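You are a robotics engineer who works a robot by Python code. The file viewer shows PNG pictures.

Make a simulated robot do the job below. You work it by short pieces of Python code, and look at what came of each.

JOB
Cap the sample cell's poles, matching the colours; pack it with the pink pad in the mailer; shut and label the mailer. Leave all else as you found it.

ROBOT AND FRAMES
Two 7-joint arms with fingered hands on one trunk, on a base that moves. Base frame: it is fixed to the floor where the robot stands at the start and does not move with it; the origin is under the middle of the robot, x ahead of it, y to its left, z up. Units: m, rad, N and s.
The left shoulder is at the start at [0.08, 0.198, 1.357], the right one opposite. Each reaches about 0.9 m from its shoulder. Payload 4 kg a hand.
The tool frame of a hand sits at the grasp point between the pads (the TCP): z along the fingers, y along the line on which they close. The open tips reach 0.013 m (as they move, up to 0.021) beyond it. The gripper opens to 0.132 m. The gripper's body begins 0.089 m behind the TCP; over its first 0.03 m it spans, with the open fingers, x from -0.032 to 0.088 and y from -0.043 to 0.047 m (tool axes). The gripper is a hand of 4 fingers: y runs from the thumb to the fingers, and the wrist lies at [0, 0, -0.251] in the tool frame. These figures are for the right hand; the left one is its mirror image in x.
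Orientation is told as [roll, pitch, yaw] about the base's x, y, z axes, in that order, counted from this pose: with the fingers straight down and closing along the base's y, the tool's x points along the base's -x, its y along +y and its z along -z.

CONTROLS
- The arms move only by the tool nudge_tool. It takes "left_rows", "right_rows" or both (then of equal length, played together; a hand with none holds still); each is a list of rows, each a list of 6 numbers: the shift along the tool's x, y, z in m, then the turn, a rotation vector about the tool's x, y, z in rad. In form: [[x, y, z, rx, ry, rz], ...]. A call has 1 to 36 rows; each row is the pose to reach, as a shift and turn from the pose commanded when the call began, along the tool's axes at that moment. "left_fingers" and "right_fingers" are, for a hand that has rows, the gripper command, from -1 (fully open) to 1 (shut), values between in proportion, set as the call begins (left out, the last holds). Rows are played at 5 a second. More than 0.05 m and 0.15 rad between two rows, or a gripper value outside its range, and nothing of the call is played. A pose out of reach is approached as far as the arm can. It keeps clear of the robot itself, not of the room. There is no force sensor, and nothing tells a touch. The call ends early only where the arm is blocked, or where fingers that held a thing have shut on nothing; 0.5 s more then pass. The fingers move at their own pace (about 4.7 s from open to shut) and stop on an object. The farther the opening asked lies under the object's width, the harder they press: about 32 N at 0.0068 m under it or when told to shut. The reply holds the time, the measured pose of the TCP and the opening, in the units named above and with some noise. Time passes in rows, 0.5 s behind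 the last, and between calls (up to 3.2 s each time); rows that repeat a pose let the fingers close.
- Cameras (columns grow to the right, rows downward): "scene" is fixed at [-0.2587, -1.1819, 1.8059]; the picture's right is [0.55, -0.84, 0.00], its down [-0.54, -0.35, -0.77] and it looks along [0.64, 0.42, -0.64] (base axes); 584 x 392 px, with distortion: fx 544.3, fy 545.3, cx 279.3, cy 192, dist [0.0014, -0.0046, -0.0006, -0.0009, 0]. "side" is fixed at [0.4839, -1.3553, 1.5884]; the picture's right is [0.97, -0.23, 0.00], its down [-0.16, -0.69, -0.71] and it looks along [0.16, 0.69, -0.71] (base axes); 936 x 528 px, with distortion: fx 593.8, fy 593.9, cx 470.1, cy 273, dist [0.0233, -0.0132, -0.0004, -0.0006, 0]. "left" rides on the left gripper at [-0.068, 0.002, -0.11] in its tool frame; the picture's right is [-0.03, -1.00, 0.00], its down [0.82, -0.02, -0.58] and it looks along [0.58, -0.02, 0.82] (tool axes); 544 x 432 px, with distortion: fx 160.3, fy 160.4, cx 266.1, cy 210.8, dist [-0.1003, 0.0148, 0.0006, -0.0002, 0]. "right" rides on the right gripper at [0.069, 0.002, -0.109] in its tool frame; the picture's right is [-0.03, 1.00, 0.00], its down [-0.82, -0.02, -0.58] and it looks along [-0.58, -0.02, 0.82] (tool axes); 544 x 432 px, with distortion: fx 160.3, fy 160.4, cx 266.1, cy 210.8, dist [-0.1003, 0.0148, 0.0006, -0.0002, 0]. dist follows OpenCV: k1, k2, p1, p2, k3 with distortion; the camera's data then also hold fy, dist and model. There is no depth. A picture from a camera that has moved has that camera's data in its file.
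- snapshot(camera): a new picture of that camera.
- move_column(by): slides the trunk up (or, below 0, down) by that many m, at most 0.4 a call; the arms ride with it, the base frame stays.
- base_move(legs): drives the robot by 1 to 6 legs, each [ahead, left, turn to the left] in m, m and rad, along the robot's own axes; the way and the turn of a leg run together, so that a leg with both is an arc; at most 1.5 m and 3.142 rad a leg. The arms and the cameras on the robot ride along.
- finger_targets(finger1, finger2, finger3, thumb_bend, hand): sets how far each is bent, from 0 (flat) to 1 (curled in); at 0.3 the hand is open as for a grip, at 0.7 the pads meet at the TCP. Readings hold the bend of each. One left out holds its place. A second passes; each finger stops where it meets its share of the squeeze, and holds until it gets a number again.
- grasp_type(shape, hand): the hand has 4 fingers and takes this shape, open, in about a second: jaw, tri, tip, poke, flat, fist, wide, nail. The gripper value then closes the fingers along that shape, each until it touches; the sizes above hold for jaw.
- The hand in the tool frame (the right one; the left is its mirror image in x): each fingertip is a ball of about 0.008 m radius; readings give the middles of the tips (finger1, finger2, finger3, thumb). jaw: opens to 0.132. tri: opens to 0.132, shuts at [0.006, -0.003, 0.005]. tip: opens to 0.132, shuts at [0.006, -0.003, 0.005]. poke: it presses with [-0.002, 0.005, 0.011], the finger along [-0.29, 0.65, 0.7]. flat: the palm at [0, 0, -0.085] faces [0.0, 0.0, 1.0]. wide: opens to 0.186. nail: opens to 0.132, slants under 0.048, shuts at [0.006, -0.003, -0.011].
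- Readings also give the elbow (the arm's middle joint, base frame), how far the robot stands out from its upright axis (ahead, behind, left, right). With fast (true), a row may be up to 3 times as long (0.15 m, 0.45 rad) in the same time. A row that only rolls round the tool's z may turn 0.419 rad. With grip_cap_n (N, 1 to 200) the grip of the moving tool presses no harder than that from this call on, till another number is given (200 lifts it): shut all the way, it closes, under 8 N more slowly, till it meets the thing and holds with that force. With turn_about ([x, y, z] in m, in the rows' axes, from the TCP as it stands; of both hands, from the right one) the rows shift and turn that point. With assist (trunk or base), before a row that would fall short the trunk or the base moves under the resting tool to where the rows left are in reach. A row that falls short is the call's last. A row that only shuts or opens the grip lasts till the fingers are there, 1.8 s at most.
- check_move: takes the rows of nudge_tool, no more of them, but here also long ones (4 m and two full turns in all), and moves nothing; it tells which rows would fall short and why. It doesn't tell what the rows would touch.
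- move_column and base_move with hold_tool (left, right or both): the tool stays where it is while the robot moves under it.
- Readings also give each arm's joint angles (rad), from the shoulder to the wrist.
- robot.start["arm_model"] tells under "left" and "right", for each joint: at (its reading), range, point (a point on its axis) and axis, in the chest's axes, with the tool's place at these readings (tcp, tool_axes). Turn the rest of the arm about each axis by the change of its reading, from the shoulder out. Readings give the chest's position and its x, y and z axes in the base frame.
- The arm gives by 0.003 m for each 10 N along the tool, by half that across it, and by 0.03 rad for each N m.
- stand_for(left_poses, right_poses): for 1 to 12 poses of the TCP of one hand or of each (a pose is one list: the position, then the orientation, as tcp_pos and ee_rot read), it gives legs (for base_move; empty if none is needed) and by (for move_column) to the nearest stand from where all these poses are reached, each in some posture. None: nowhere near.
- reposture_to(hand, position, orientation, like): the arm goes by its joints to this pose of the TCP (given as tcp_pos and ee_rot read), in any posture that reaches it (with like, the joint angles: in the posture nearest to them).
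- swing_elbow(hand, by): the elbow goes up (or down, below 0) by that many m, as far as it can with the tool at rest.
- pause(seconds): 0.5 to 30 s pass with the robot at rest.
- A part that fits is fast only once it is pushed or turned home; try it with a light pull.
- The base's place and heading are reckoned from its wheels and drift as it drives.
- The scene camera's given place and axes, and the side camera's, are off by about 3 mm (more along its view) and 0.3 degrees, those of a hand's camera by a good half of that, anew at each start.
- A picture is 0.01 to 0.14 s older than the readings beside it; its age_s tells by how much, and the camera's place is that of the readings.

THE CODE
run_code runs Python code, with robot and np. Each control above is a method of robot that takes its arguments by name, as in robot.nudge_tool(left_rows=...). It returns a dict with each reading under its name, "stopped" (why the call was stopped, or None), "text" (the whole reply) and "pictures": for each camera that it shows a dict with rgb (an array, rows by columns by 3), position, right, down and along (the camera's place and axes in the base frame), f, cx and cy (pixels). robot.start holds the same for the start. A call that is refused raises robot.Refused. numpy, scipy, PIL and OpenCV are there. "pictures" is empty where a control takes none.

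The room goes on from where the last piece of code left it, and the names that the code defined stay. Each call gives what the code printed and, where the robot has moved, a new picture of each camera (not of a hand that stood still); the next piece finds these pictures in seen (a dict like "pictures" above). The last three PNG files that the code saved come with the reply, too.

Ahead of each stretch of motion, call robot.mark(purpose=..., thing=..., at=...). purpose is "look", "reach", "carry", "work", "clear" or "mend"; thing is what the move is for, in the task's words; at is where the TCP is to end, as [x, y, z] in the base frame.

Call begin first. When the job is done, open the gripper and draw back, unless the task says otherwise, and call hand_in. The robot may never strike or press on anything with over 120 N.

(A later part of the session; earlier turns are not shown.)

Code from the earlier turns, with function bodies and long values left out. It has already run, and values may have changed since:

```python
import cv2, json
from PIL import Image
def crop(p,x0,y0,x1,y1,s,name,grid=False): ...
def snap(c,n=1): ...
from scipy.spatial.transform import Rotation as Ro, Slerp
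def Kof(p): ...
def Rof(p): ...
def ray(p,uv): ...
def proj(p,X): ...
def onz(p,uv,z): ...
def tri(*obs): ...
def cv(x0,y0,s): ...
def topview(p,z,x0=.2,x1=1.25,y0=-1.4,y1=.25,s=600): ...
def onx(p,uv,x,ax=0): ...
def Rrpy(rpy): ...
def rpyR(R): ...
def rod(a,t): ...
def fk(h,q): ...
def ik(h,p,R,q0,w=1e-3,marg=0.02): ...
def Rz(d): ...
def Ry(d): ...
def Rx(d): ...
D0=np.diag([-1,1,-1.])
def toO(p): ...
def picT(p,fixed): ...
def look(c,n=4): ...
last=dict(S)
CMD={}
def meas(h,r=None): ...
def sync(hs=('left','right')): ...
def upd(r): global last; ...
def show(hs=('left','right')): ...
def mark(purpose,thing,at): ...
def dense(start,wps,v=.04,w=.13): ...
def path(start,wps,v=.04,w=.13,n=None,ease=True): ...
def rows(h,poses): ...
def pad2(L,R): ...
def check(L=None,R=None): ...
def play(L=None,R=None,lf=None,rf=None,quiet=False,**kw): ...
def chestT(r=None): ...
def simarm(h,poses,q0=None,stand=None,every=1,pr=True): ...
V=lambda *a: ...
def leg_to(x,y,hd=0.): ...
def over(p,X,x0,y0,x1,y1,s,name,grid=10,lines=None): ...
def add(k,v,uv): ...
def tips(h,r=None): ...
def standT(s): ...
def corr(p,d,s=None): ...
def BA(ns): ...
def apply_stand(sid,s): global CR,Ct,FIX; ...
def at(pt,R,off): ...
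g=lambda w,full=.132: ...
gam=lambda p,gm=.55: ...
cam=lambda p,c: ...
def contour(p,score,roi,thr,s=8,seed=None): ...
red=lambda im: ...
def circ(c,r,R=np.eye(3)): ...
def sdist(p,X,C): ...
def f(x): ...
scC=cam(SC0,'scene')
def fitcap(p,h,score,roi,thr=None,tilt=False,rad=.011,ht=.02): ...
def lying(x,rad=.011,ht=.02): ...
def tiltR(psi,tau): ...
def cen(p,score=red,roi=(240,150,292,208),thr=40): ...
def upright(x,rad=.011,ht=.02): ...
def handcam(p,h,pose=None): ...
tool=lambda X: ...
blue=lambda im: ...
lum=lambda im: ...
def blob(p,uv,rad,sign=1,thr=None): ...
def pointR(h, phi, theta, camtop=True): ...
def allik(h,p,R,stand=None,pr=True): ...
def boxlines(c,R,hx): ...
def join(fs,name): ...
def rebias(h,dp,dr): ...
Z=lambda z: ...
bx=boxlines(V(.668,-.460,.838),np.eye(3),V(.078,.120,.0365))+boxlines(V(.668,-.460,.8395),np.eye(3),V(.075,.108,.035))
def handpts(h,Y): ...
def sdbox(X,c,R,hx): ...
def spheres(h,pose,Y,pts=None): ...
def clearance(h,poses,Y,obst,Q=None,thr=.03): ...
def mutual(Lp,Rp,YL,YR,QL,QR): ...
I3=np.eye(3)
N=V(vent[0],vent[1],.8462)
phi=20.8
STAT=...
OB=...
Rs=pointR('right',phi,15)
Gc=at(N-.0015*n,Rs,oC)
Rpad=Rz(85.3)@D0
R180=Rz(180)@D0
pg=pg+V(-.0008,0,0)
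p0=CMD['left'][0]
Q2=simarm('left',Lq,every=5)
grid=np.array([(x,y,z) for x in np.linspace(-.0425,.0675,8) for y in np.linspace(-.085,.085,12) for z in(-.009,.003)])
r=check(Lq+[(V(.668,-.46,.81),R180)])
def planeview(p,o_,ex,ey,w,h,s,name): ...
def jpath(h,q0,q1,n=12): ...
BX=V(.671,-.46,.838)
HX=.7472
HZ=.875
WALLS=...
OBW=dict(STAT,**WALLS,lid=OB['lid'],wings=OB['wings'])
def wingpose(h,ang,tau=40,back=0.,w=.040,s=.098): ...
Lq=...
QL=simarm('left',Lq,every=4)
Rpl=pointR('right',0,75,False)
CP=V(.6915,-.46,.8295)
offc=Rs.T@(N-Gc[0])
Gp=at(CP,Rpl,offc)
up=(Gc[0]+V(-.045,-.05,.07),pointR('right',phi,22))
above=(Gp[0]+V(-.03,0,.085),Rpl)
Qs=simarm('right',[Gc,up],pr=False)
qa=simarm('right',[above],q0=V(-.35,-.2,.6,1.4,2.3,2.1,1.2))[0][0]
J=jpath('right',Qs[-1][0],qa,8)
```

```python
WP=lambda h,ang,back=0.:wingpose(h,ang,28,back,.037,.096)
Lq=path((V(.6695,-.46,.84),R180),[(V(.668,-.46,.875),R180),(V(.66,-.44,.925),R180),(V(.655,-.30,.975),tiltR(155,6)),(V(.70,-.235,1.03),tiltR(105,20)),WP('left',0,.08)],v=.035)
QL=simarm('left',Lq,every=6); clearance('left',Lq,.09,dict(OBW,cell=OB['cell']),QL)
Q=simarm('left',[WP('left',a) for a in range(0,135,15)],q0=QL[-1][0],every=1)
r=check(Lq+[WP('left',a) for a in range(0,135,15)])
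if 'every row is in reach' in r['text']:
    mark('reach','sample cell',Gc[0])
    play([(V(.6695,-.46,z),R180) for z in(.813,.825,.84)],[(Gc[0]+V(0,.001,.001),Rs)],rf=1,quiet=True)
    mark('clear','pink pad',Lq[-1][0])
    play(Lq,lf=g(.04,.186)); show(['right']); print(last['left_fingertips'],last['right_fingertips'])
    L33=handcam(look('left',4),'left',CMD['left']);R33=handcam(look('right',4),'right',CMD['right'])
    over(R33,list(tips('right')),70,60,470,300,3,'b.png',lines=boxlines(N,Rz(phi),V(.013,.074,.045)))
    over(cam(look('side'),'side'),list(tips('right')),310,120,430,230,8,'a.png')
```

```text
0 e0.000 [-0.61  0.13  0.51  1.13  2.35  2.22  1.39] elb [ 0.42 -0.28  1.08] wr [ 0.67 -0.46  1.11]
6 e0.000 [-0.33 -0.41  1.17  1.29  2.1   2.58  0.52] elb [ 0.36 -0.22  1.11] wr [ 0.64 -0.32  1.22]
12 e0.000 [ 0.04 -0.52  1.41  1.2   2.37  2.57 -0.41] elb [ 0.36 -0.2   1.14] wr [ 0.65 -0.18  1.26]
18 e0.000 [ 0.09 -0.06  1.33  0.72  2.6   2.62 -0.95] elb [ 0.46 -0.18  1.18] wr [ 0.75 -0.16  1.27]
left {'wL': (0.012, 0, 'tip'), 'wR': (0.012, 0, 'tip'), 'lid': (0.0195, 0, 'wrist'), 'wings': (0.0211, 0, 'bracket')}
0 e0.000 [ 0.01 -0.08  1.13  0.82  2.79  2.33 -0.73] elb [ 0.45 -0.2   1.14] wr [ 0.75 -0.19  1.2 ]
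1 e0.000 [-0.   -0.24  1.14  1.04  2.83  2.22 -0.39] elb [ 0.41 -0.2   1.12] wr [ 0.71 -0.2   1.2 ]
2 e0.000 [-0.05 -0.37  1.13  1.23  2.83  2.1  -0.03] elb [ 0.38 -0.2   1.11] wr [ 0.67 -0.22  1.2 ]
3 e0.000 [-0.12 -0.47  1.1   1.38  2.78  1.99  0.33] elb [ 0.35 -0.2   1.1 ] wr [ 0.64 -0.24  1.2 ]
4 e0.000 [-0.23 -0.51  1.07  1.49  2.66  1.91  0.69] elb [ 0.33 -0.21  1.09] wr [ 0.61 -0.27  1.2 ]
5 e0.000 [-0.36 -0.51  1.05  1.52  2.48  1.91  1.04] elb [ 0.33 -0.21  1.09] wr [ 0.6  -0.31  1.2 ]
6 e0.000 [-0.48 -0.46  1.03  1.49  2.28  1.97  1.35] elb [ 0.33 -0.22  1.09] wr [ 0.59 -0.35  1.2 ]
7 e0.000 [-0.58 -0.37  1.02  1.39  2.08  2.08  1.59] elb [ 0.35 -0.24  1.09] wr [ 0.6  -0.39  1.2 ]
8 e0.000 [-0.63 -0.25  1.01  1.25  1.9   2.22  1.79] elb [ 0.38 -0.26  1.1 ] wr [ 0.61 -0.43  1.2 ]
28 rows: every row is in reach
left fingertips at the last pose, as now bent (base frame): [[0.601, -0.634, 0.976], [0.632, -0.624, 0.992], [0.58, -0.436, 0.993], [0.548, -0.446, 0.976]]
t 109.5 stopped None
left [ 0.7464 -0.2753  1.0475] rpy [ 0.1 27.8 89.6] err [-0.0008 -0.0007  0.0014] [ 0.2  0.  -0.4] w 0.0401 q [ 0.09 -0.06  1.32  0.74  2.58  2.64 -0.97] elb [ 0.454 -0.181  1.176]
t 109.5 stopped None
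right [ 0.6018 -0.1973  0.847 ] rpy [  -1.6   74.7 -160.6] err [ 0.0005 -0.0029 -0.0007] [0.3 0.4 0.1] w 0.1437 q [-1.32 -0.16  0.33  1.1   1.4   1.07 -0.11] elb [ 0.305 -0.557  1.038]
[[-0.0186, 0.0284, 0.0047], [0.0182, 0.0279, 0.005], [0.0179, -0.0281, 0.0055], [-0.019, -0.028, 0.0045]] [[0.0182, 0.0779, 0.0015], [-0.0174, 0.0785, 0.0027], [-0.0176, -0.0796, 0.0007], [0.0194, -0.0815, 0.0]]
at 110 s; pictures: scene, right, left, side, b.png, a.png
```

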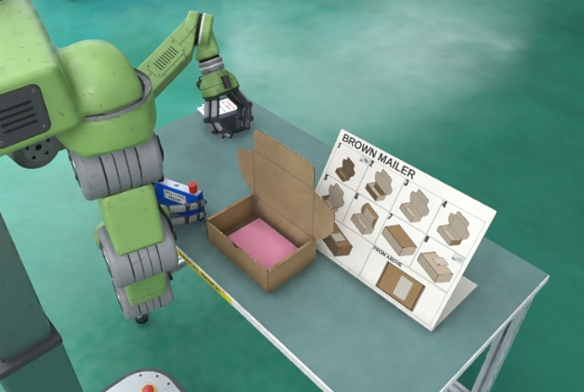

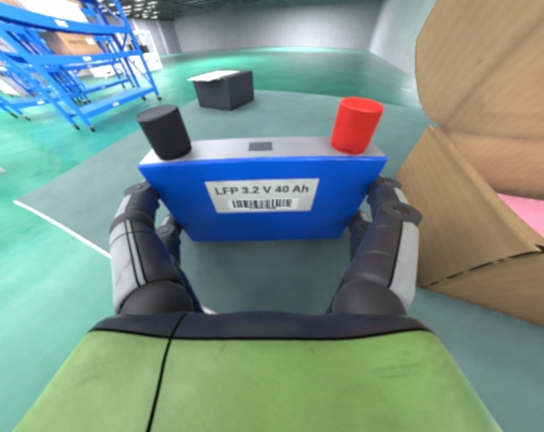

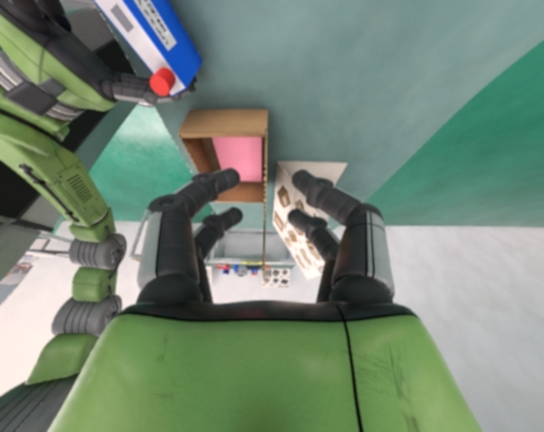

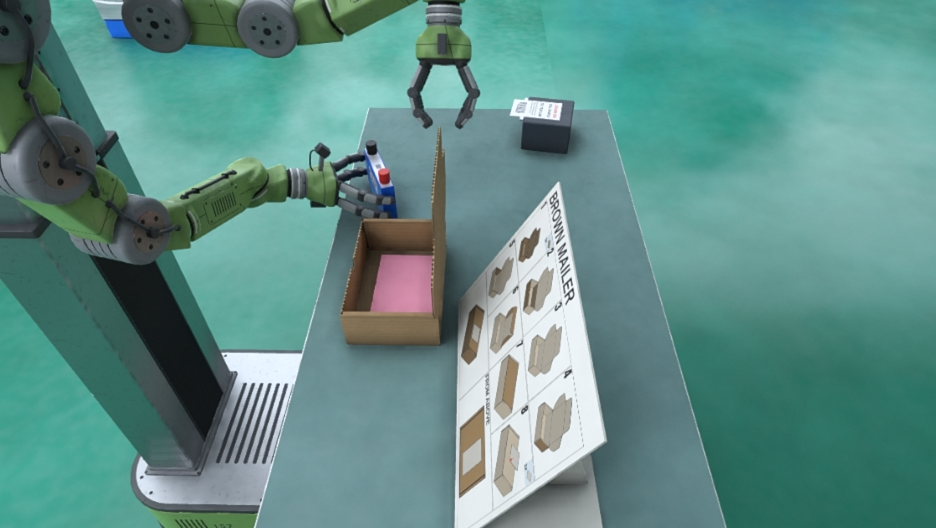

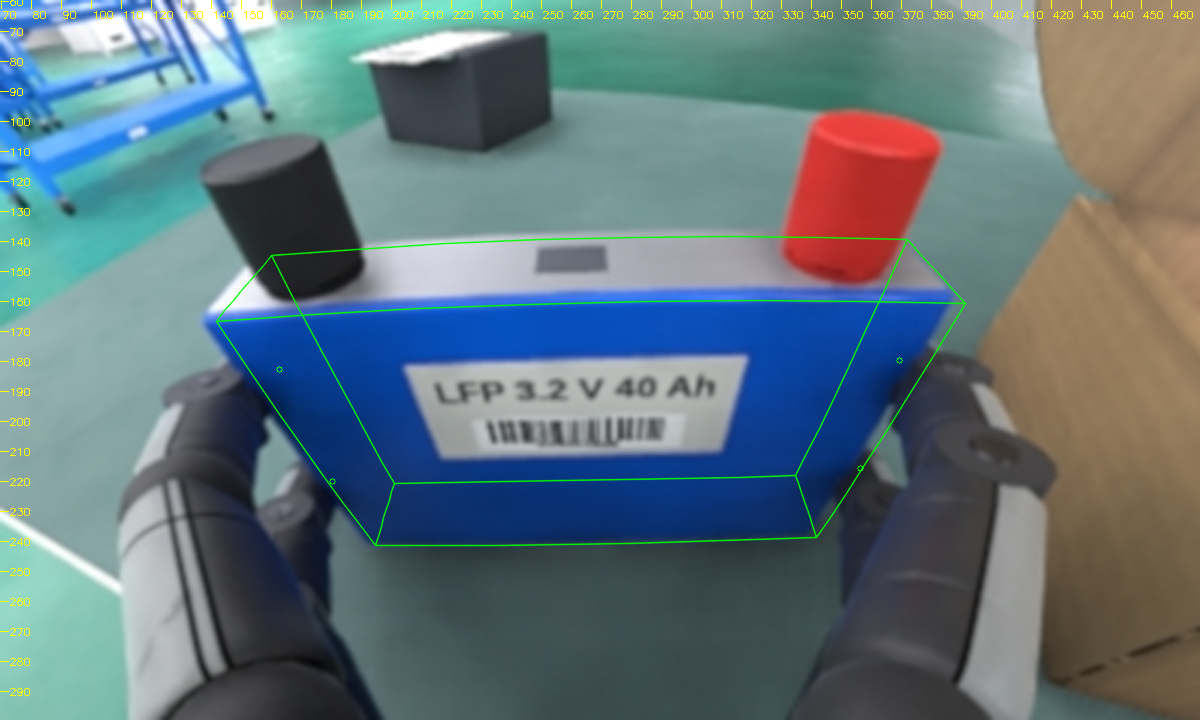

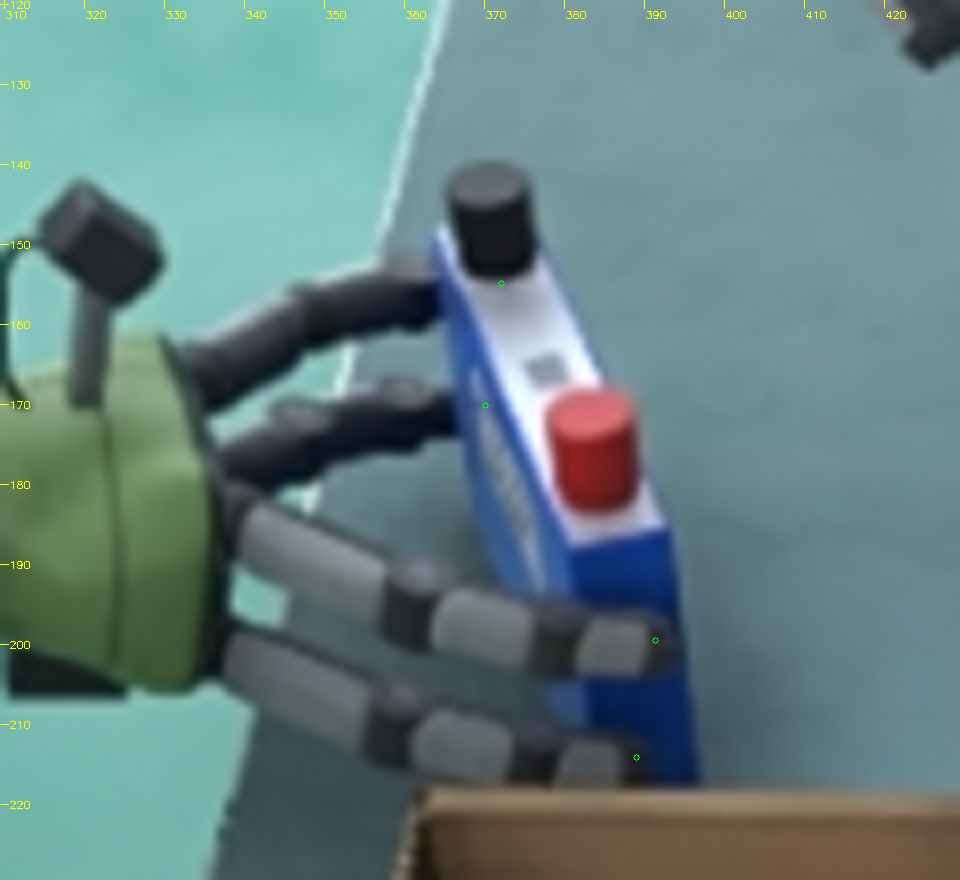

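```python
p0,R0=CMD['right']; offc=R0.T@(N-p0); offc[1]=0; print(offc)
Rcell=R0.T@Rz(phi)
grid=np.array([(x,y,z) for x in(-.013,.013) for y in np.linspace(-.074,.074,12) for z in np.linspace(-.045,.067,10)])@Rcell.T+offc
Gp=at(CP,Rpl,offc)
Rp=[(p0+V(0,0,z),R0) for z in(.003,.010)]
W=[(p0+V(-.015,-.02,.06),R0),(V(.592,-.275,.945),J[0][1]),(V(.625,-.35,.95),J[2][1]),(V(.645,-.41,.935),J[4][1]),(V(.66,-.448,.92),J[6][1]),(V(.675,-.46,.905),Rpl)]
Rp+=path(Rp[-1],W,v=.025,w=.125)
QR=simarm('right',Rp,every=4); clearance('right',Rp,.08,OBW,QR); mutual([CMD['left']],Rp,.028,.08,simarm('left',[CMD['left']],pr=False),QR)
print({k:round(min(sdbox(ps[0]+grid@ps[1].T,*OB[k]).min() for ps in Rp),3) for k in('lid','wings','box')})
r=check(R=Rp+[Gp]); clearance('right',[Gp],.088,OBW)
```

```text
[-0.0007  0.      0.0034]
0 e0.000 [-1.32 -0.15  0.33  1.1   1.39  1.08 -0.12] elb [ 0.31 -0.55  1.04] wr [ 0.37 -0.28  0.92]
4 e0.000 [-1.36 -0.35  0.48  1.32  1.49  1.16 -0.35] elb [ 0.3  -0.59  1.04] wr [ 0.36 -0.3   0.97]
8 e0.000 [-1.3  -0.5   0.65  1.56  1.72  1.47 -0.45] elb [ 0.29 -0.61  1.05] wr [ 0.37 -0.32  1.06]
12 e0.000 [-1.21 -0.49  0.67  1.62  1.73  1.68 -0.22] elb [ 0.29 -0.61  1.06] wr [ 0.4  -0.32  1.09]
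16 e0.000 [-1.06 -0.46  0.69  1.66  1.79  1.84 -0.02] elb [ 0.3  -0.59  1.06] wr [ 0.44 -0.33  1.12]
20 e0.000 [-0.92 -0.42  0.68  1.68  1.85  1.98  0.23] elb [ 0.3  -0.59  1.06] wr [ 0.48 -0.35  1.13]
24 e0.000 [-0.76 -0.38  0.66  1.7   1.94  2.09  0.48] elb [ 0.31 -0.58  1.06] wr [ 0.52 -0.38  1.15]
28 e0.000 [-0.6  -0.32  0.63  1.71  2.05  2.19  0.75] elb [ 0.32 -0.58  1.05] wr [ 0.56 -0.41  1.15]
32 e0.000 [-0.44 -0.24  0.56  1.71  2.21  2.22  1.07] elb [ 0.34 -0.57  1.05] wr [ 0.6  -0.45  1.15]
34 e0.000 [-0.4  -0.22  0.53  1.7   2.25  2.21  1.16] elb [ 0.34 -0.57  1.05] wr [ 0.61 -0.46  1.15]
right {'table': (0.0239, 0, 'tip'), 'wF': (0.0064, 22, 'tip'), 'wL': (0.0147, 23, 'tip'), 'lid': (0.0225, 24, 'tip'), 'wings': (0.0225, 24, 'tip')}
mutual (0.036, 16, 'elbow', 'wrist')
{'lid': np.float64(0.009), 'wings': np.float64(0.009), 'box': np.float64(-0.006)}
36 rows: every row is in reach
right fingertips at the last pose, as now bent (base frame): [[0.554, -0.535, 0.825], [0.588, -0.544, 0.834], [0.549, -0.697, 0.834], [0.514, -0.689, 0.826]]
right {'table': (0.0216, 0, 'tip'), 'wL': (0.014, 0, 'tip'), 'wR': (0.014, 0, 'tip'), 'lid': (0.0288, 0, 'bracket'), 'wings': (0.0288, 0, 'bracket')}
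at 110 s; pictures: scene, side
```

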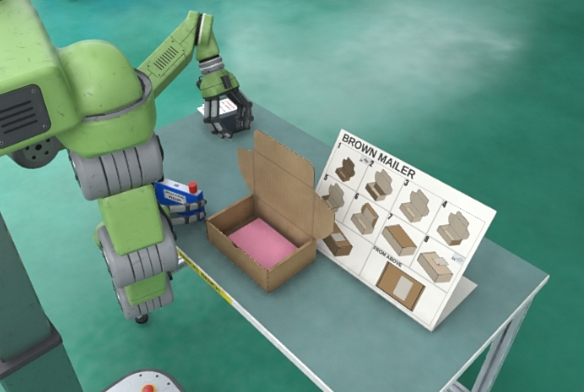

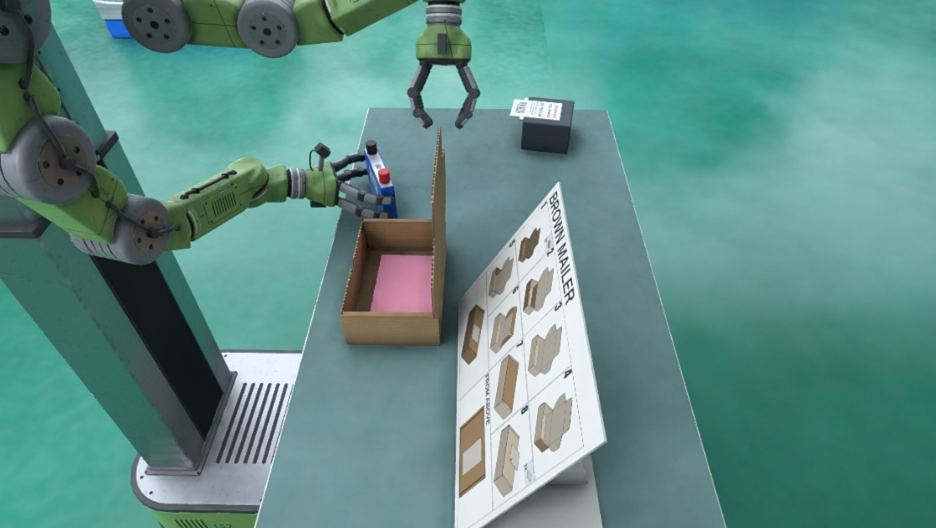

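```python
Rp=[(p0+V(0,0,z),R0) for z in(.003,.010)]
W=[(p0+V(-.015,-.02,.06),R0),(V(.592,-.285,.955),J[0][1]),(V(.618,-.375,.975),J[2][1]),(V(.632,-.425,.965),J[4][1]),(V(.65,-.452,.94),J[6][1]),(V(.675,-.46,.905),Rpl)]
Rp+=path(Rp[-1],W,v=.027,w=.13)
QR=simarm('right',Rp,pr=False); clearance('right',Rp,.08,OBW,QR); mutual([CMD['left']],Rp,.028,.08,simarm('left',[CMD['left']],pr=False),QR)
cl_={k:round(min(sdbox(ps[0]+grid@ps[1].T,*OB[k]).min() for ps in Rp),3) for k in('lid','wings','box')}; print(cl_)
r=check(R=Rp)
if min(cl_.values())>.01 and 'every row is in reach' in r['text']:
    mark('carry','sample cell',Gp[0])
    play(R=Rp); print(last['right_fingertips'])
    R34=handcam(look('right',4),'right'); P_,R_=meas('right')
    cl=boxlines(P_+R_@offc,R_@Rcell,V(.013,.074,.045)); bx=boxlines(BX,I3,V(.078,.120,.0365))
    over(R34,None,70,20,470,300,3,'a.png',lines=cl+bx)
    over(cam(look('side'),'side'),None,320,190,460,355,6,'b.png',lines=cl)
```

```text
right {'table': (0.0239, 0, 'tip'), 'wF': (0.0286, 6, 'tip'), 'wL': (0.0285, 6, 'tip')}
mutual (0.053, 13, 'tip', 'tip')
{'lid': np.float64(0.022), 'wings': np.float64(0.022), 'box': np.float64(0.012)}
33 rows: every row is in reach
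right fingertips at the last pose, as now bent (base frame): [[0.54, -0.532, 0.898], [0.574, -0.54, 0.906], [0.534, -0.693, 0.907], [0.499, -0.685, 0.898]]
t 117.1 stopped None
right [ 0.6766 -0.4605  0.9042] rpy [  0.1 -14.7   0.1] err [ 0.0016 -0.0005 -0.0008] [0.1 0.3 0.2] w 0.1437 q [-0.4  -0.22  0.52  1.7   2.26  2.21  1.15] elb [ 0.339 -0.574  1.05 ]
[[0.018, 0.0774, 0.0014], [-0.0174, 0.0785, 0.0027], [-0.018, -0.0811, 0.001], [0.0178, -0.0811, 0.0002]]
at 117 s; pictures: scene, right, side, a.png, b.png
```

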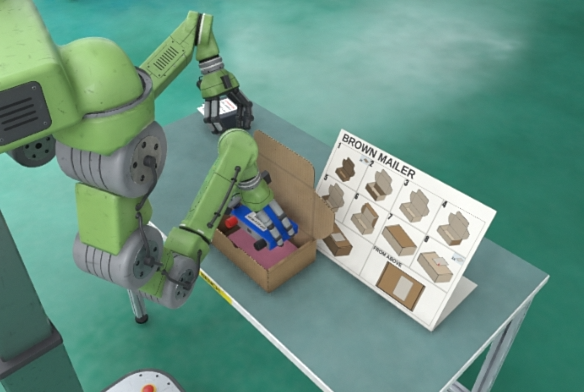

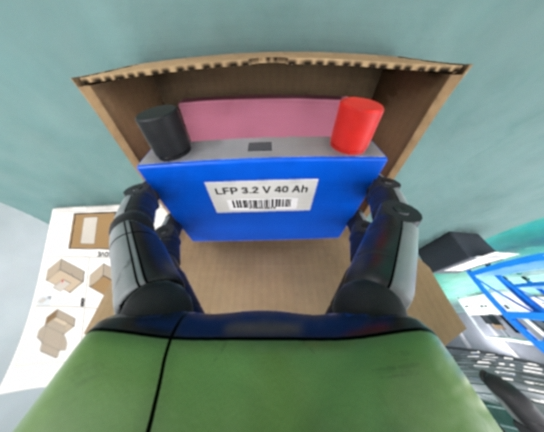

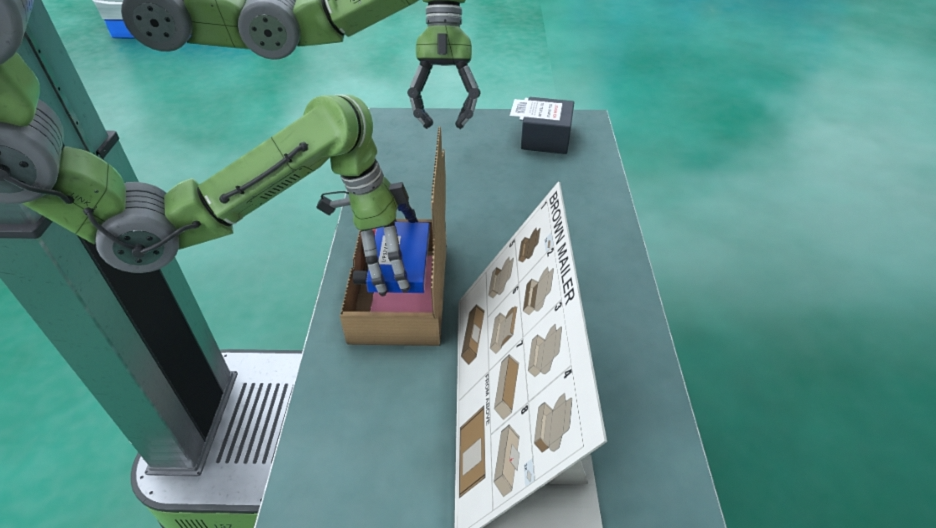

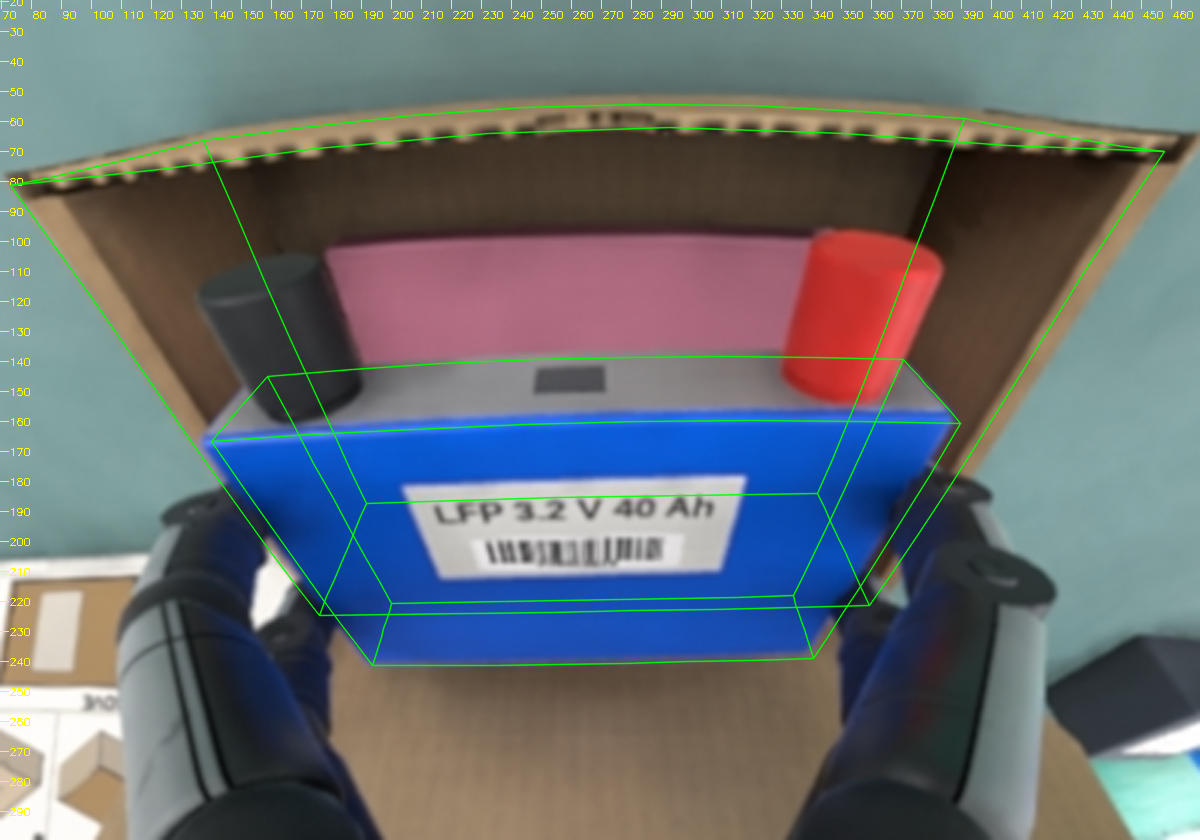

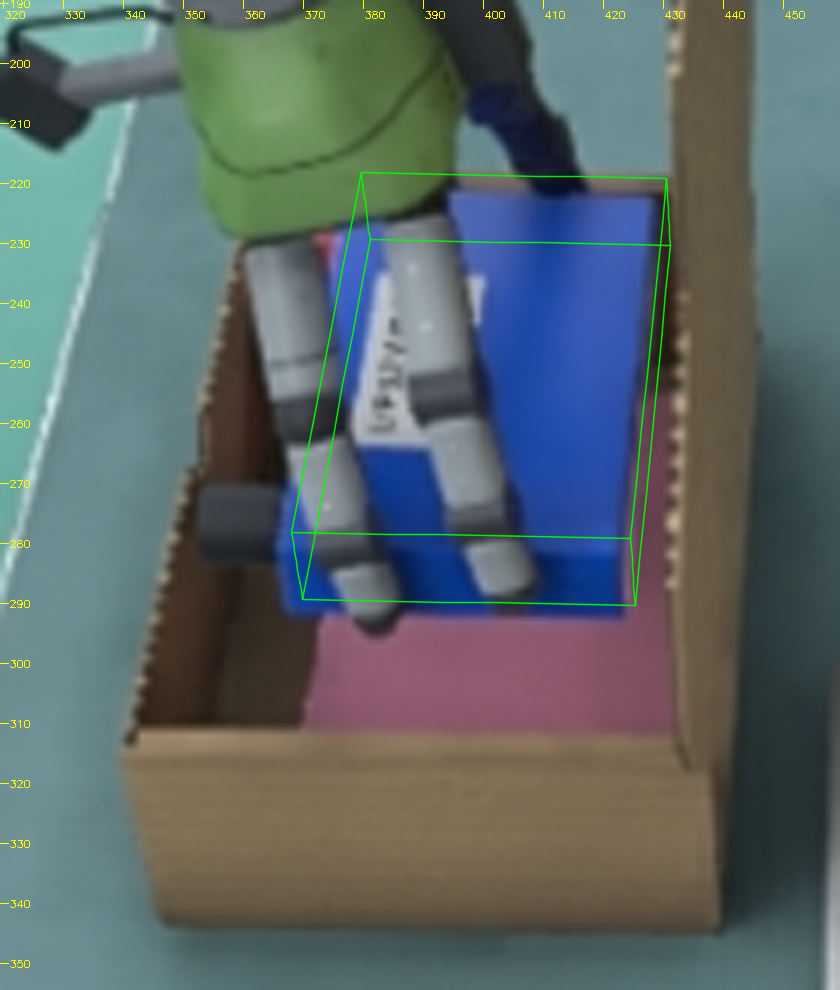

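```python
gp=Gp[0]+V(-.001,.004,0)
Rp=path(CMD['right'],[(gp+V(-.004,0,.04),Rpl),(gp+V(0,0,.005),Rpl)],v=.017)+[(gp+V(0,0,z),Rpl) for z in(.002,0,-.001)]
play(R=Rp)
mark('clear','sample cell',gp+V(-.01,0,.06))
play(R=[(gp,Rpl)],rf=g(.166,.186)); print(last['right_fingertips'])
L35=handcam(look('left',4),'left',CMD['left'])
def lidlines(al=90,wl=0,wr=0,tk=0,hx=None,yc=-.46):
    hx=HX if hx is None else hx; a=np.radians(al); es=V(-np.cos(a),0,np.sin(a)); en=V(-np.sin(a),0,-np.cos(a)); ey=V(0,1,0); O=V(hx,yc,HZ)
    out=[[O+y*ey+s*es for y,s in((-.1085,0),(-.1085,.149),(.1085,.149),(.1085,0))]]
    for sg,w_ in((1,wl),(-1,wr)):
        d=sg*ey*np.cos(np.radians(w_))+en*np.sin(np.radians(w_))
        out.append([O+sg*.1085*ey+w*d+s*es for w,s in((0,.002),(.012,.004),(.03,.016),(.048,.035),(.061,.062),(.064,.08),(.064,.12),(0,.146))])
    d=es*np.cos(np.radians(tk))+en*np.sin(np.radians(tk))
    out.append([O+.149*es+y*ey+l*d for y,l in((-.104,0),(-.104,.05),(-.099,.062),(-.088,.067),(.088,.067),(.099,.062),(.104,.05),(.104,0))])
    return out
over(L35,list(tips('left')),160,90,360,300,4,'a.png',lines=lidlines())
```

```text
t 119.2 stopped None
right [ 0.6906 -0.4549  0.8352] rpy [  0.2 -15.4   0.2] err [0.0017 0.0011 0.0036] [ 0.2 -0.4  0.3] w 0.1393 q [-0.39 -0.13  0.35  1.59  2.44  1.89  1.34] elb [ 0.34  -0.575  1.04 ]
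t 119.9 stopped None
right [ 0.6906 -0.4557  0.8352] rpy [  0.2 -15.2   0.3] err [0.0016 0.0003 0.0026] [ 0.2 -0.2  0.3] w 0.1513 q [-0.39 -0.13  0.35  1.58  2.44  1.89  1.34] elb [ 0.341 -0.573  1.04 ]
[[0.0178, 0.0834, 0.0002], [-0.018, 0.0808, 0.0006], [-0.0179, -0.0844, -0.0009], [0.0191, -0.0849, -0.0028]]
at 120 s; pictures: scene, right, side, a.png
```

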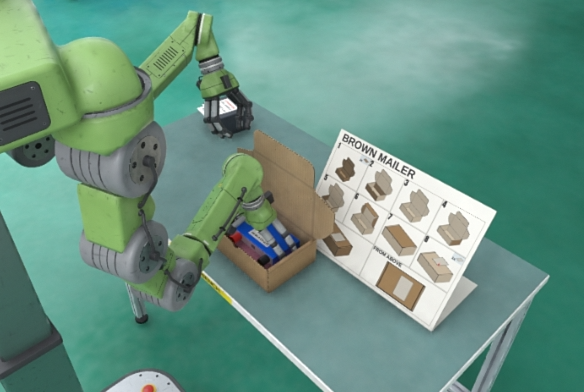

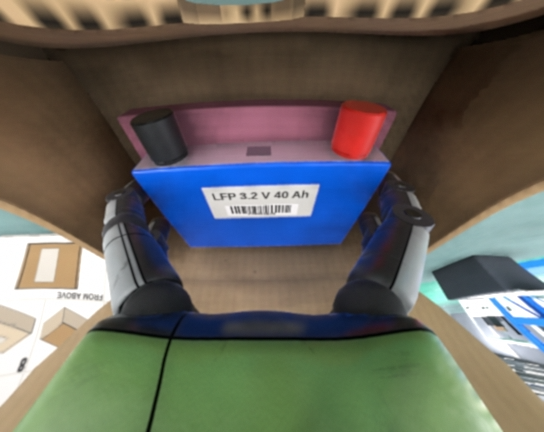

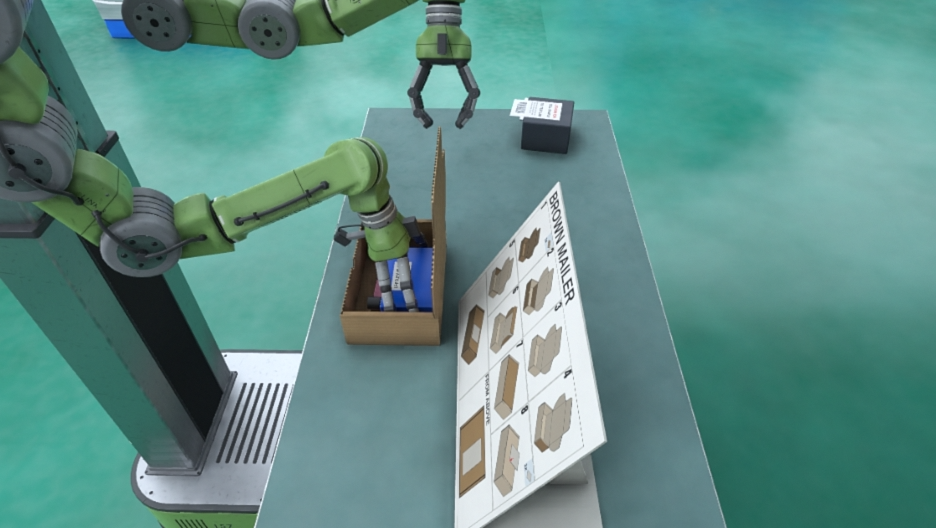

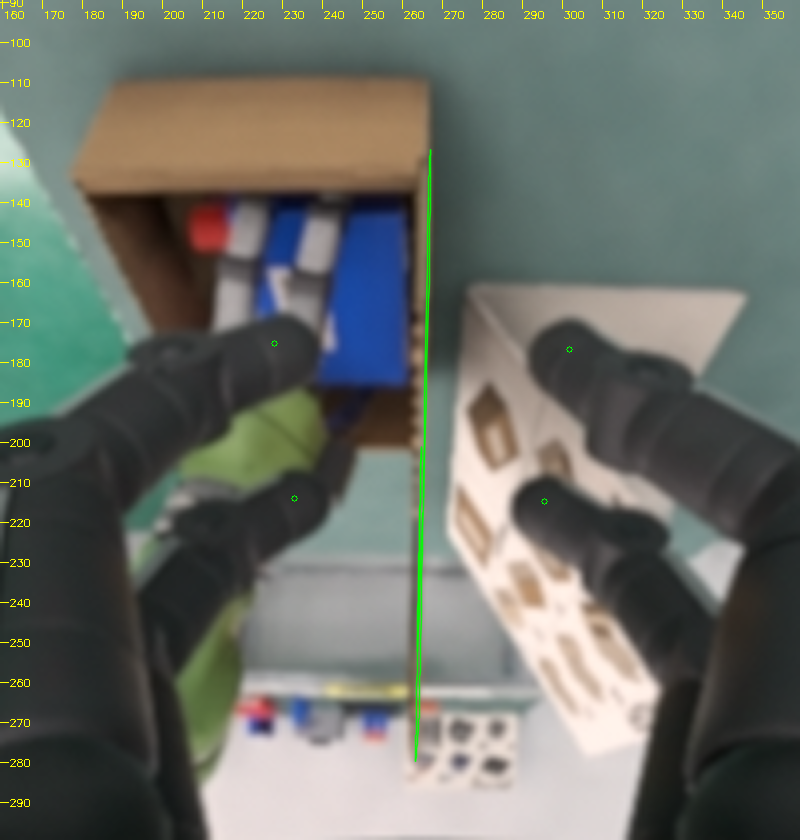

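```python
HX=.7442
play(R=[(gp+V(-.15*z,0,z),Rpl) for z in(.001,.008,.022,.04)]); print(last['right_fingertips'])
Rp=path(CMD['right'],[(V(.672,-.46,.925),Rpl),(V(.655,-.58,.975),pointR('right',20,80,False)),(V(.70,-.675,1.03),pointR('right',75,70,False)),WP('right',0,.08)],v=.033)
QR=simarm('right',Rp,every=6); clearance('right',Rp,.088,OBW,QR)
Lp=[CMD['left']]*(len(Rp)-8)+path(CMD['left'],[WP('left',0,.05),WP('left',0)],n=8)
r=check(Lp,Rp+[WP('right',a) for a in range(0,135,15)])
```

```text
t 122.1 stopped None
right [ 0.6855 -0.457   0.8703] rpy [ -0.1 -14.9   0.2] err [ 0.0025 -0.001  -0.0023] [-0.1  0.1  0.2] w 0.1661 q [-0.4  -0.17  0.43  1.65  2.35  2.06  1.25] elb [ 0.342 -0.572  1.046]
[[0.0185, 0.0903, -0.0059], [-0.0178, 0.092, -0.0062], [-0.018, -0.0913, -0.0055], [0.0198, -0.0909, -0.0054]]
0 e0.000 [-0.4  -0.19  0.47  1.68  2.31  2.13  1.21] elb [ 0.34 -0.57  1.05] wr [ 0.61 -0.46  1.13]
6 e0.000 [ 0.04 -0.48  1.03  1.6   2.16  2.6   0.11] elb [ 0.34 -0.59  1.09] wr [ 0.61 -0.61  1.23]
12 e0.000 [ 0.4  -0.37  1.39  1.04  2.33  2.72 -0.96] elb [ 0.39 -0.63  1.15] wr [ 0.65 -0.74  1.26]
17 e0.000 [ 0.37  0.04  1.33  0.54  2.42  2.79 -1.39] elb [ 0.46 -0.66  1.2 ] wr [ 0.74 -0.76  1.27]
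right {'wL': (0.014, 0, 'tip'), 'wR': (0.0204, 0, 'tip')}
27 rows: every row is in reach
left fingertips at the last pose, as now bent (base frame): [[0.616, -0.464, 0.963], [0.608, -0.495, 0.979], [0.663, -0.509, 0.979], [0.671, -0.477, 0.962]]
right fingertips at the last pose, as now bent (base frame): [[0.6, -0.628, 0.97], [0.622, -0.651, 0.987], [0.495, -0.781, 0.987], [0.472, -0.758, 0.97]]
at 122 s; pictures: scene, right, side
```

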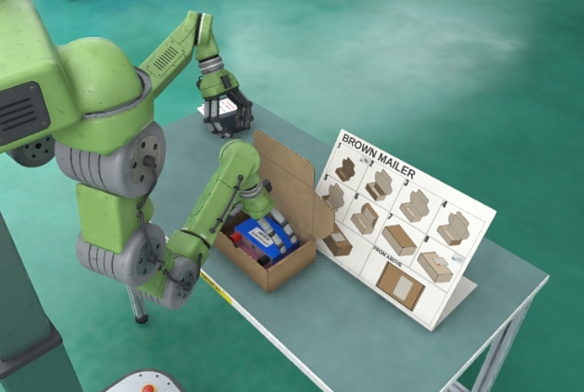

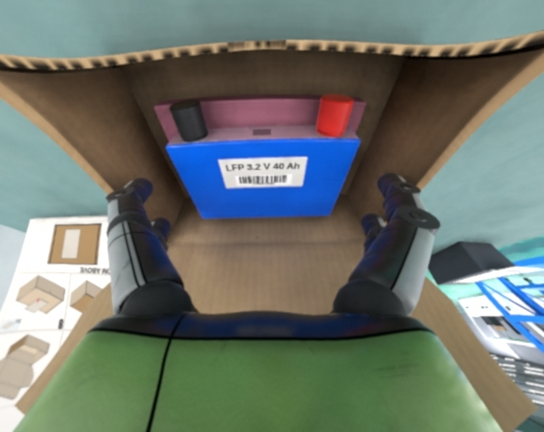

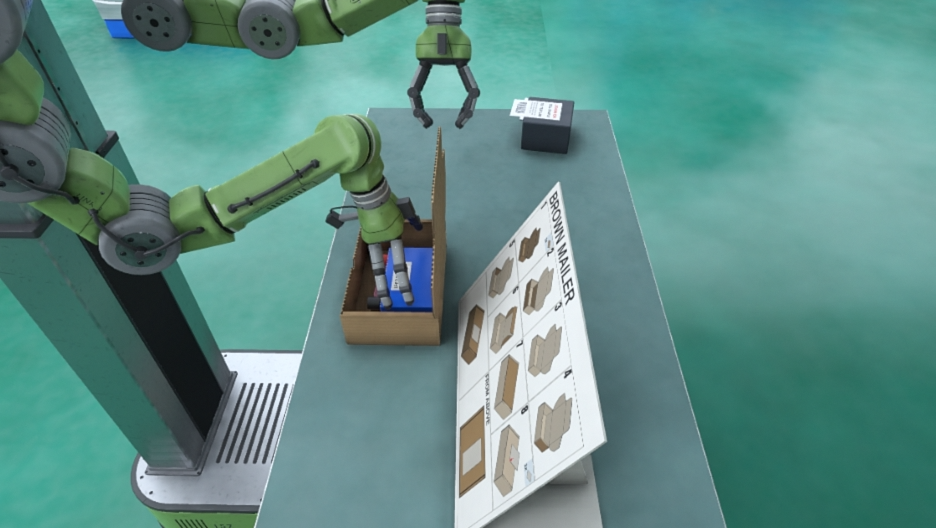

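```python
mark('reach','mailer',WP('left',0)[0])
play(Lp,Rp,lf=g(.02,.186),rf=g(.03,.186))
L36=handcam(look('left',4),'left',CMD['left']);R36=handcam(look('right',4),'right',CMD['right']);C36=cam(look('scene'),'scene')
over(L36,list(tips('left')),160,90,360,300,4,'t1.png',lines=lidlines());over(R36,list(tips('right')),160,90,380,300,4,'t2.png',lines=lidlines()+boxlines(V(.668,-.46,.838),I3,V(.078,.120,.0365)));join(['t1.png','t2.png'],'a.png')
over(C36,list(tips('left')),190,90,350,260,6,'b.png',lines=lidlines())
```

```text
t 126.1 stopped None
left [ 0.7456 -0.3118  0.9766] rpy [ 0.1 27.9 89.8] err [0.0014 0.0004 0.0012] [ 0.1  0.1 -0.2] w 0.0188 q [ 0.01 -0.08  1.06  0.92  2.75  2.38 -0.75] elb [ 0.441 -0.195  1.136]
right [ 0.7466 -0.6465  1.0442] rpy [  0.4 -28.1  90. ] err [ 0.0024 -0.0011 -0.0019] [0.1 0.4 0.2] w 0.0303 q [ 0.36  0.06  1.3   0.55  2.41  2.81 -1.4 ] elb [ 0.466 -0.658  1.197]
at 126 s; pictures: scene, right, left, side, a.png, b.png
```

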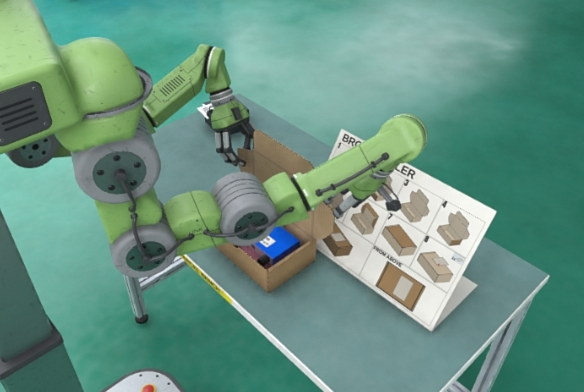

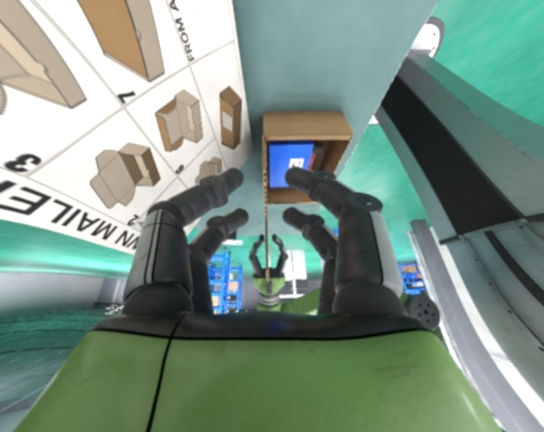

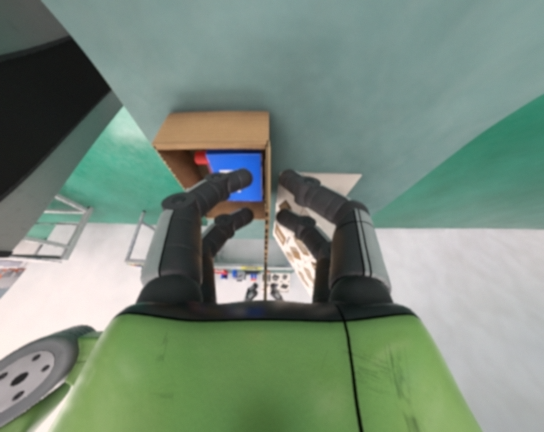

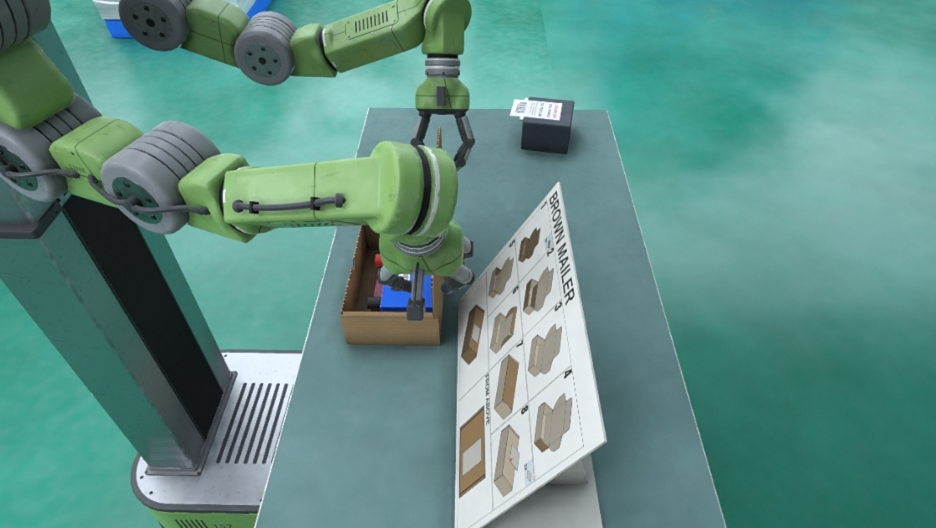

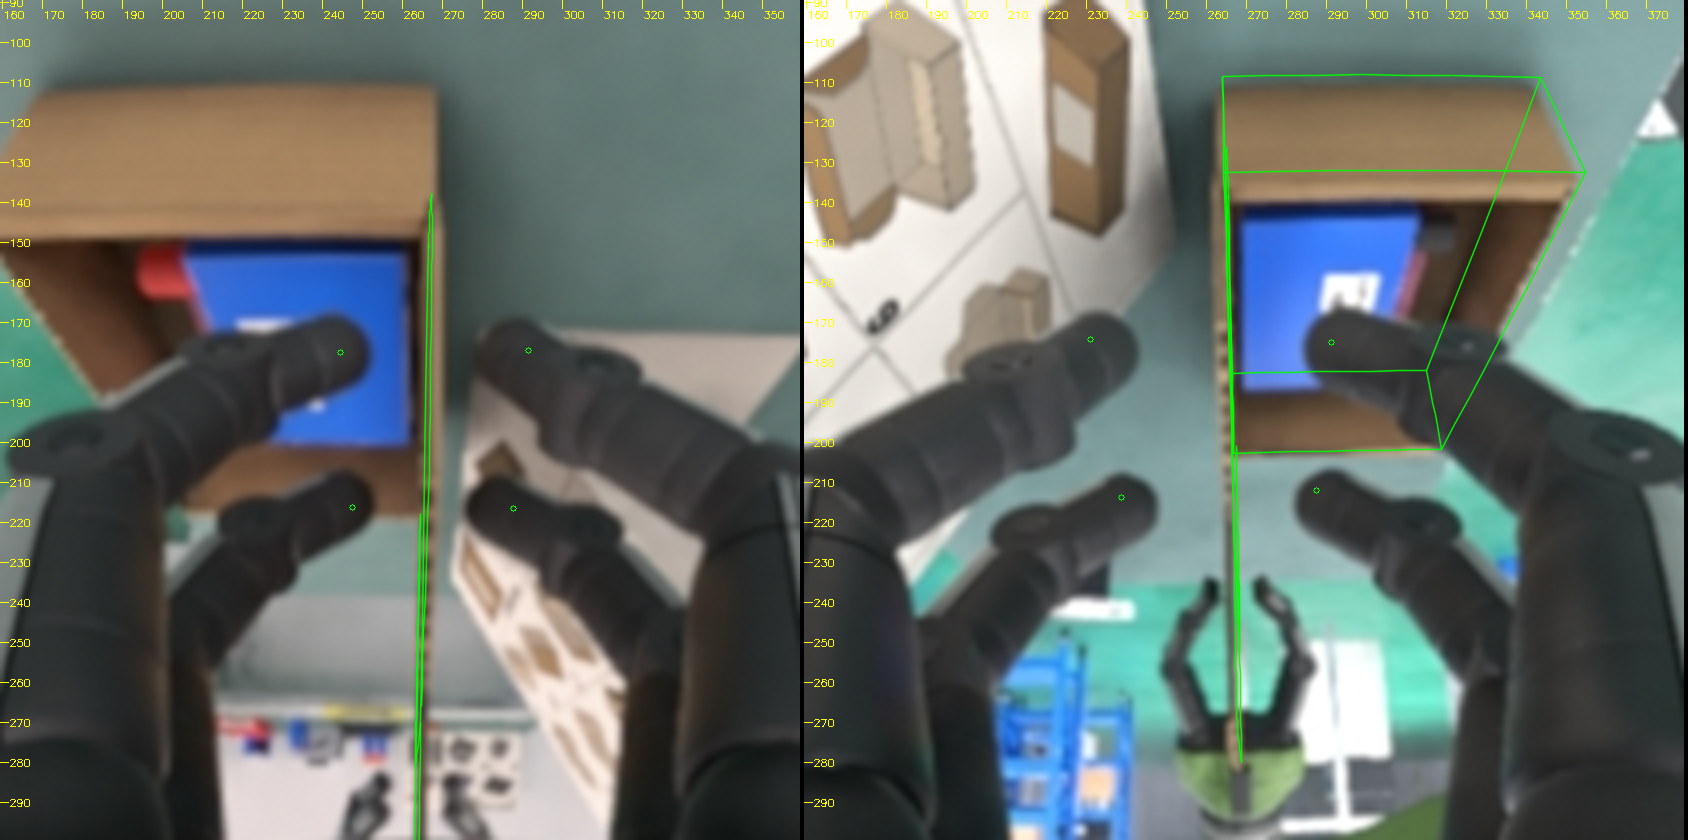

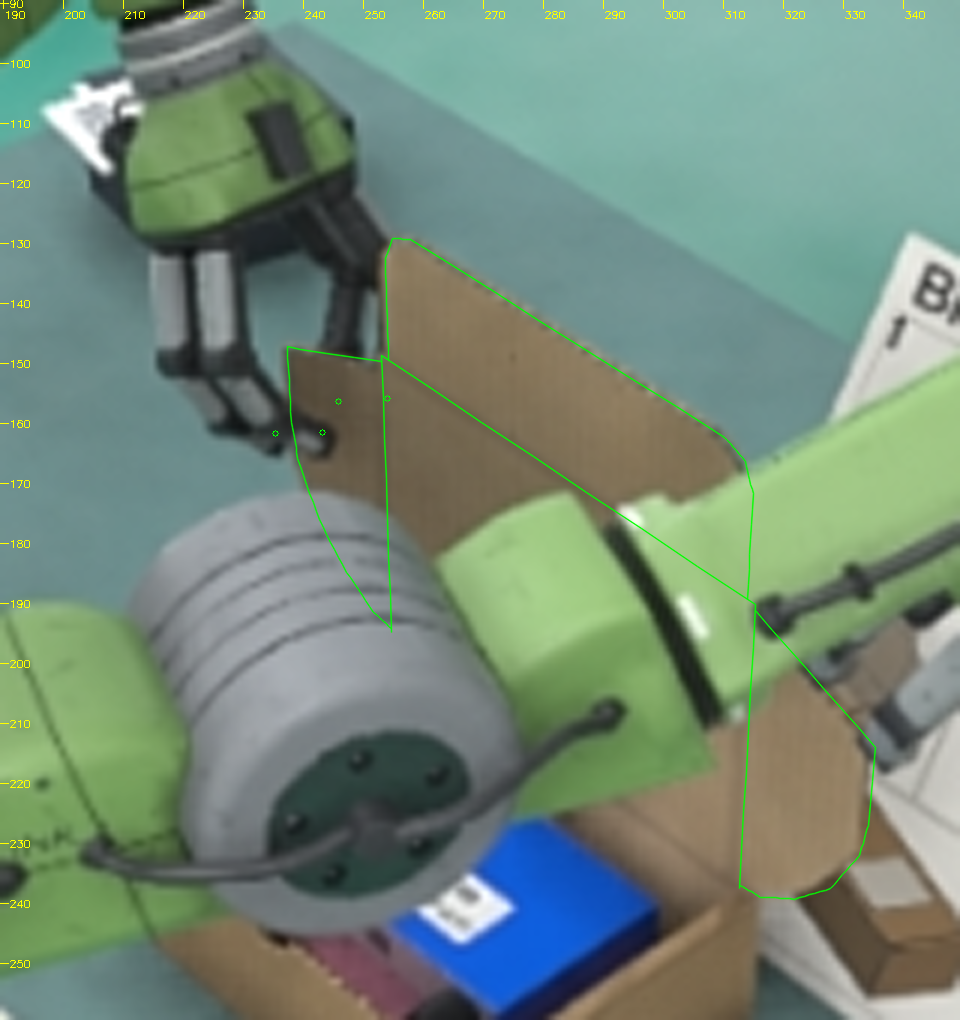

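```python
a=cv(160,90,4)
print('L bottom',onz(L36,a(300,84),.801),'top inner',onz(L36,a(300,236),.8745),'far top inner',onz(L36,a(390,512),.8745),'back',onz(L36,a(437,88),.801))
b=lambda X,Y:a(X-804,Y)
print('R bottom',onz(R36,b(1380,86),.801),'top inner',onz(R36,b(1380,200),.8745),'far top',onz(R36,b(1330,457),.8745),'back',onz(R36,b(1218,90),.801),'front',onz(R36,b(1574,181),.8745))
```

```text
L bottom [ 0.6945 -0.3404  0.801 ] top inner [ 0.7018 -0.3496  0.8745] far top inner [ 0.7254 -0.5691  0.8745] back [ 0.7465 -0.3411  0.801 ]
R bottom [ 0.6686 -0.5737  0.801 ] top inner [ 0.6771 -0.5643  0.8745] far top [ 0.6728 -0.3303  0.8745] back [ 0.7484 -0.5728  0.801 ] front [ 0.5928 -0.5755  0.8745]
at 126 s; pictures: none, as the robot has not moved
```

```python
OFF={'left':V(.0008,0,0),'right':V(.002,.0055,0)}
def WP(h,ang,back=0.):
    p,R=wingpose(h,ang,28,back,.037,.096); return p+OFF[h],R
mark('work','mailer',WP('left',122)[0])
play([WP('left',0)]*3,lf=1,grip_cap_n=10); print(last['left_fingertips'])
play([WP('left',a) for a in(3,9,16,24,32,40,48,55,60)]); print(last['left_fingertips'])
def views(al=90,wl=0,wr=0,tk=0,lroi=(140,70,400,310),rroi=(200,90,380,310)):
    global Lv,Rv,Sv,Cv
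    Lv=handcam(look('left',3),'left',CMD['left']);Rv=handcam(look('right',3),'right',CMD['right']);Sv=cam(look('side',3),'side');Cv=cam(look('scene',3),'scene')
    ln=[np.array(l) for l in lidlines(al,wl,wr,tk)+boxlines(V(HX-.0765,-.46,.838),I3,V(.078,.120,.0365))[1:2]]
    over(Lv,None,*lroi,3,'t1.png',20,lines=[l+OFF['left'] for l in ln]);over(Rv,None,*rroi,3,'t2.png',20,lines=[l+OFF['right'] for l in ln]);join(['t1.png','t2.png'],'a.png')
    over(Sv,None,320,110,470,355,4,'t1.png',20,lines=ln);over(Cv,None,190,110,350,300,5,'t2.png',20,lines=ln);join(['t1.png','t2.png'],'b.png')
views(wl=60)
```

```text
t 128.4 stopped None
left [ 0.7449 -0.3111  0.9766] rpy [ 0.1 27.9 89.7] err [-0.0001  0.001   0.0012] [ 0.1  0.1 -0.3] w 0.0001 q [ 0.01 -0.08  1.06  0.92  2.76  2.38 -0.75] elb [ 0.441 -0.195  1.136]
[[-0.018, 0.0083, 0.0049], [0.0178, 0.0063, 0.0051], [0.0183, -0.0071, 0.0049], [-0.0186, -0.0057, 0.0051]]
t 130.8 stopped None
left [ 0.7098 -0.33    0.975 ] rpy [ -0.2  28.1 149.8] err [-0.0011  0.0018 -0.0004] [ 0.1 -0.2 -0.1] w 0.0001 q [-0.23 -0.48  0.97  1.58  2.65  1.94  0.68] elb [ 0.328 -0.206  1.084]
[[-0.0182, 0.0069, 0.0049], [0.0179, 0.0062, 0.0049], [0.0183, -0.0071, 0.0049], [-0.0186, -0.0057, 0.0051]]
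at 131 s; pictures: scene, left, side, a.png, b.png
```

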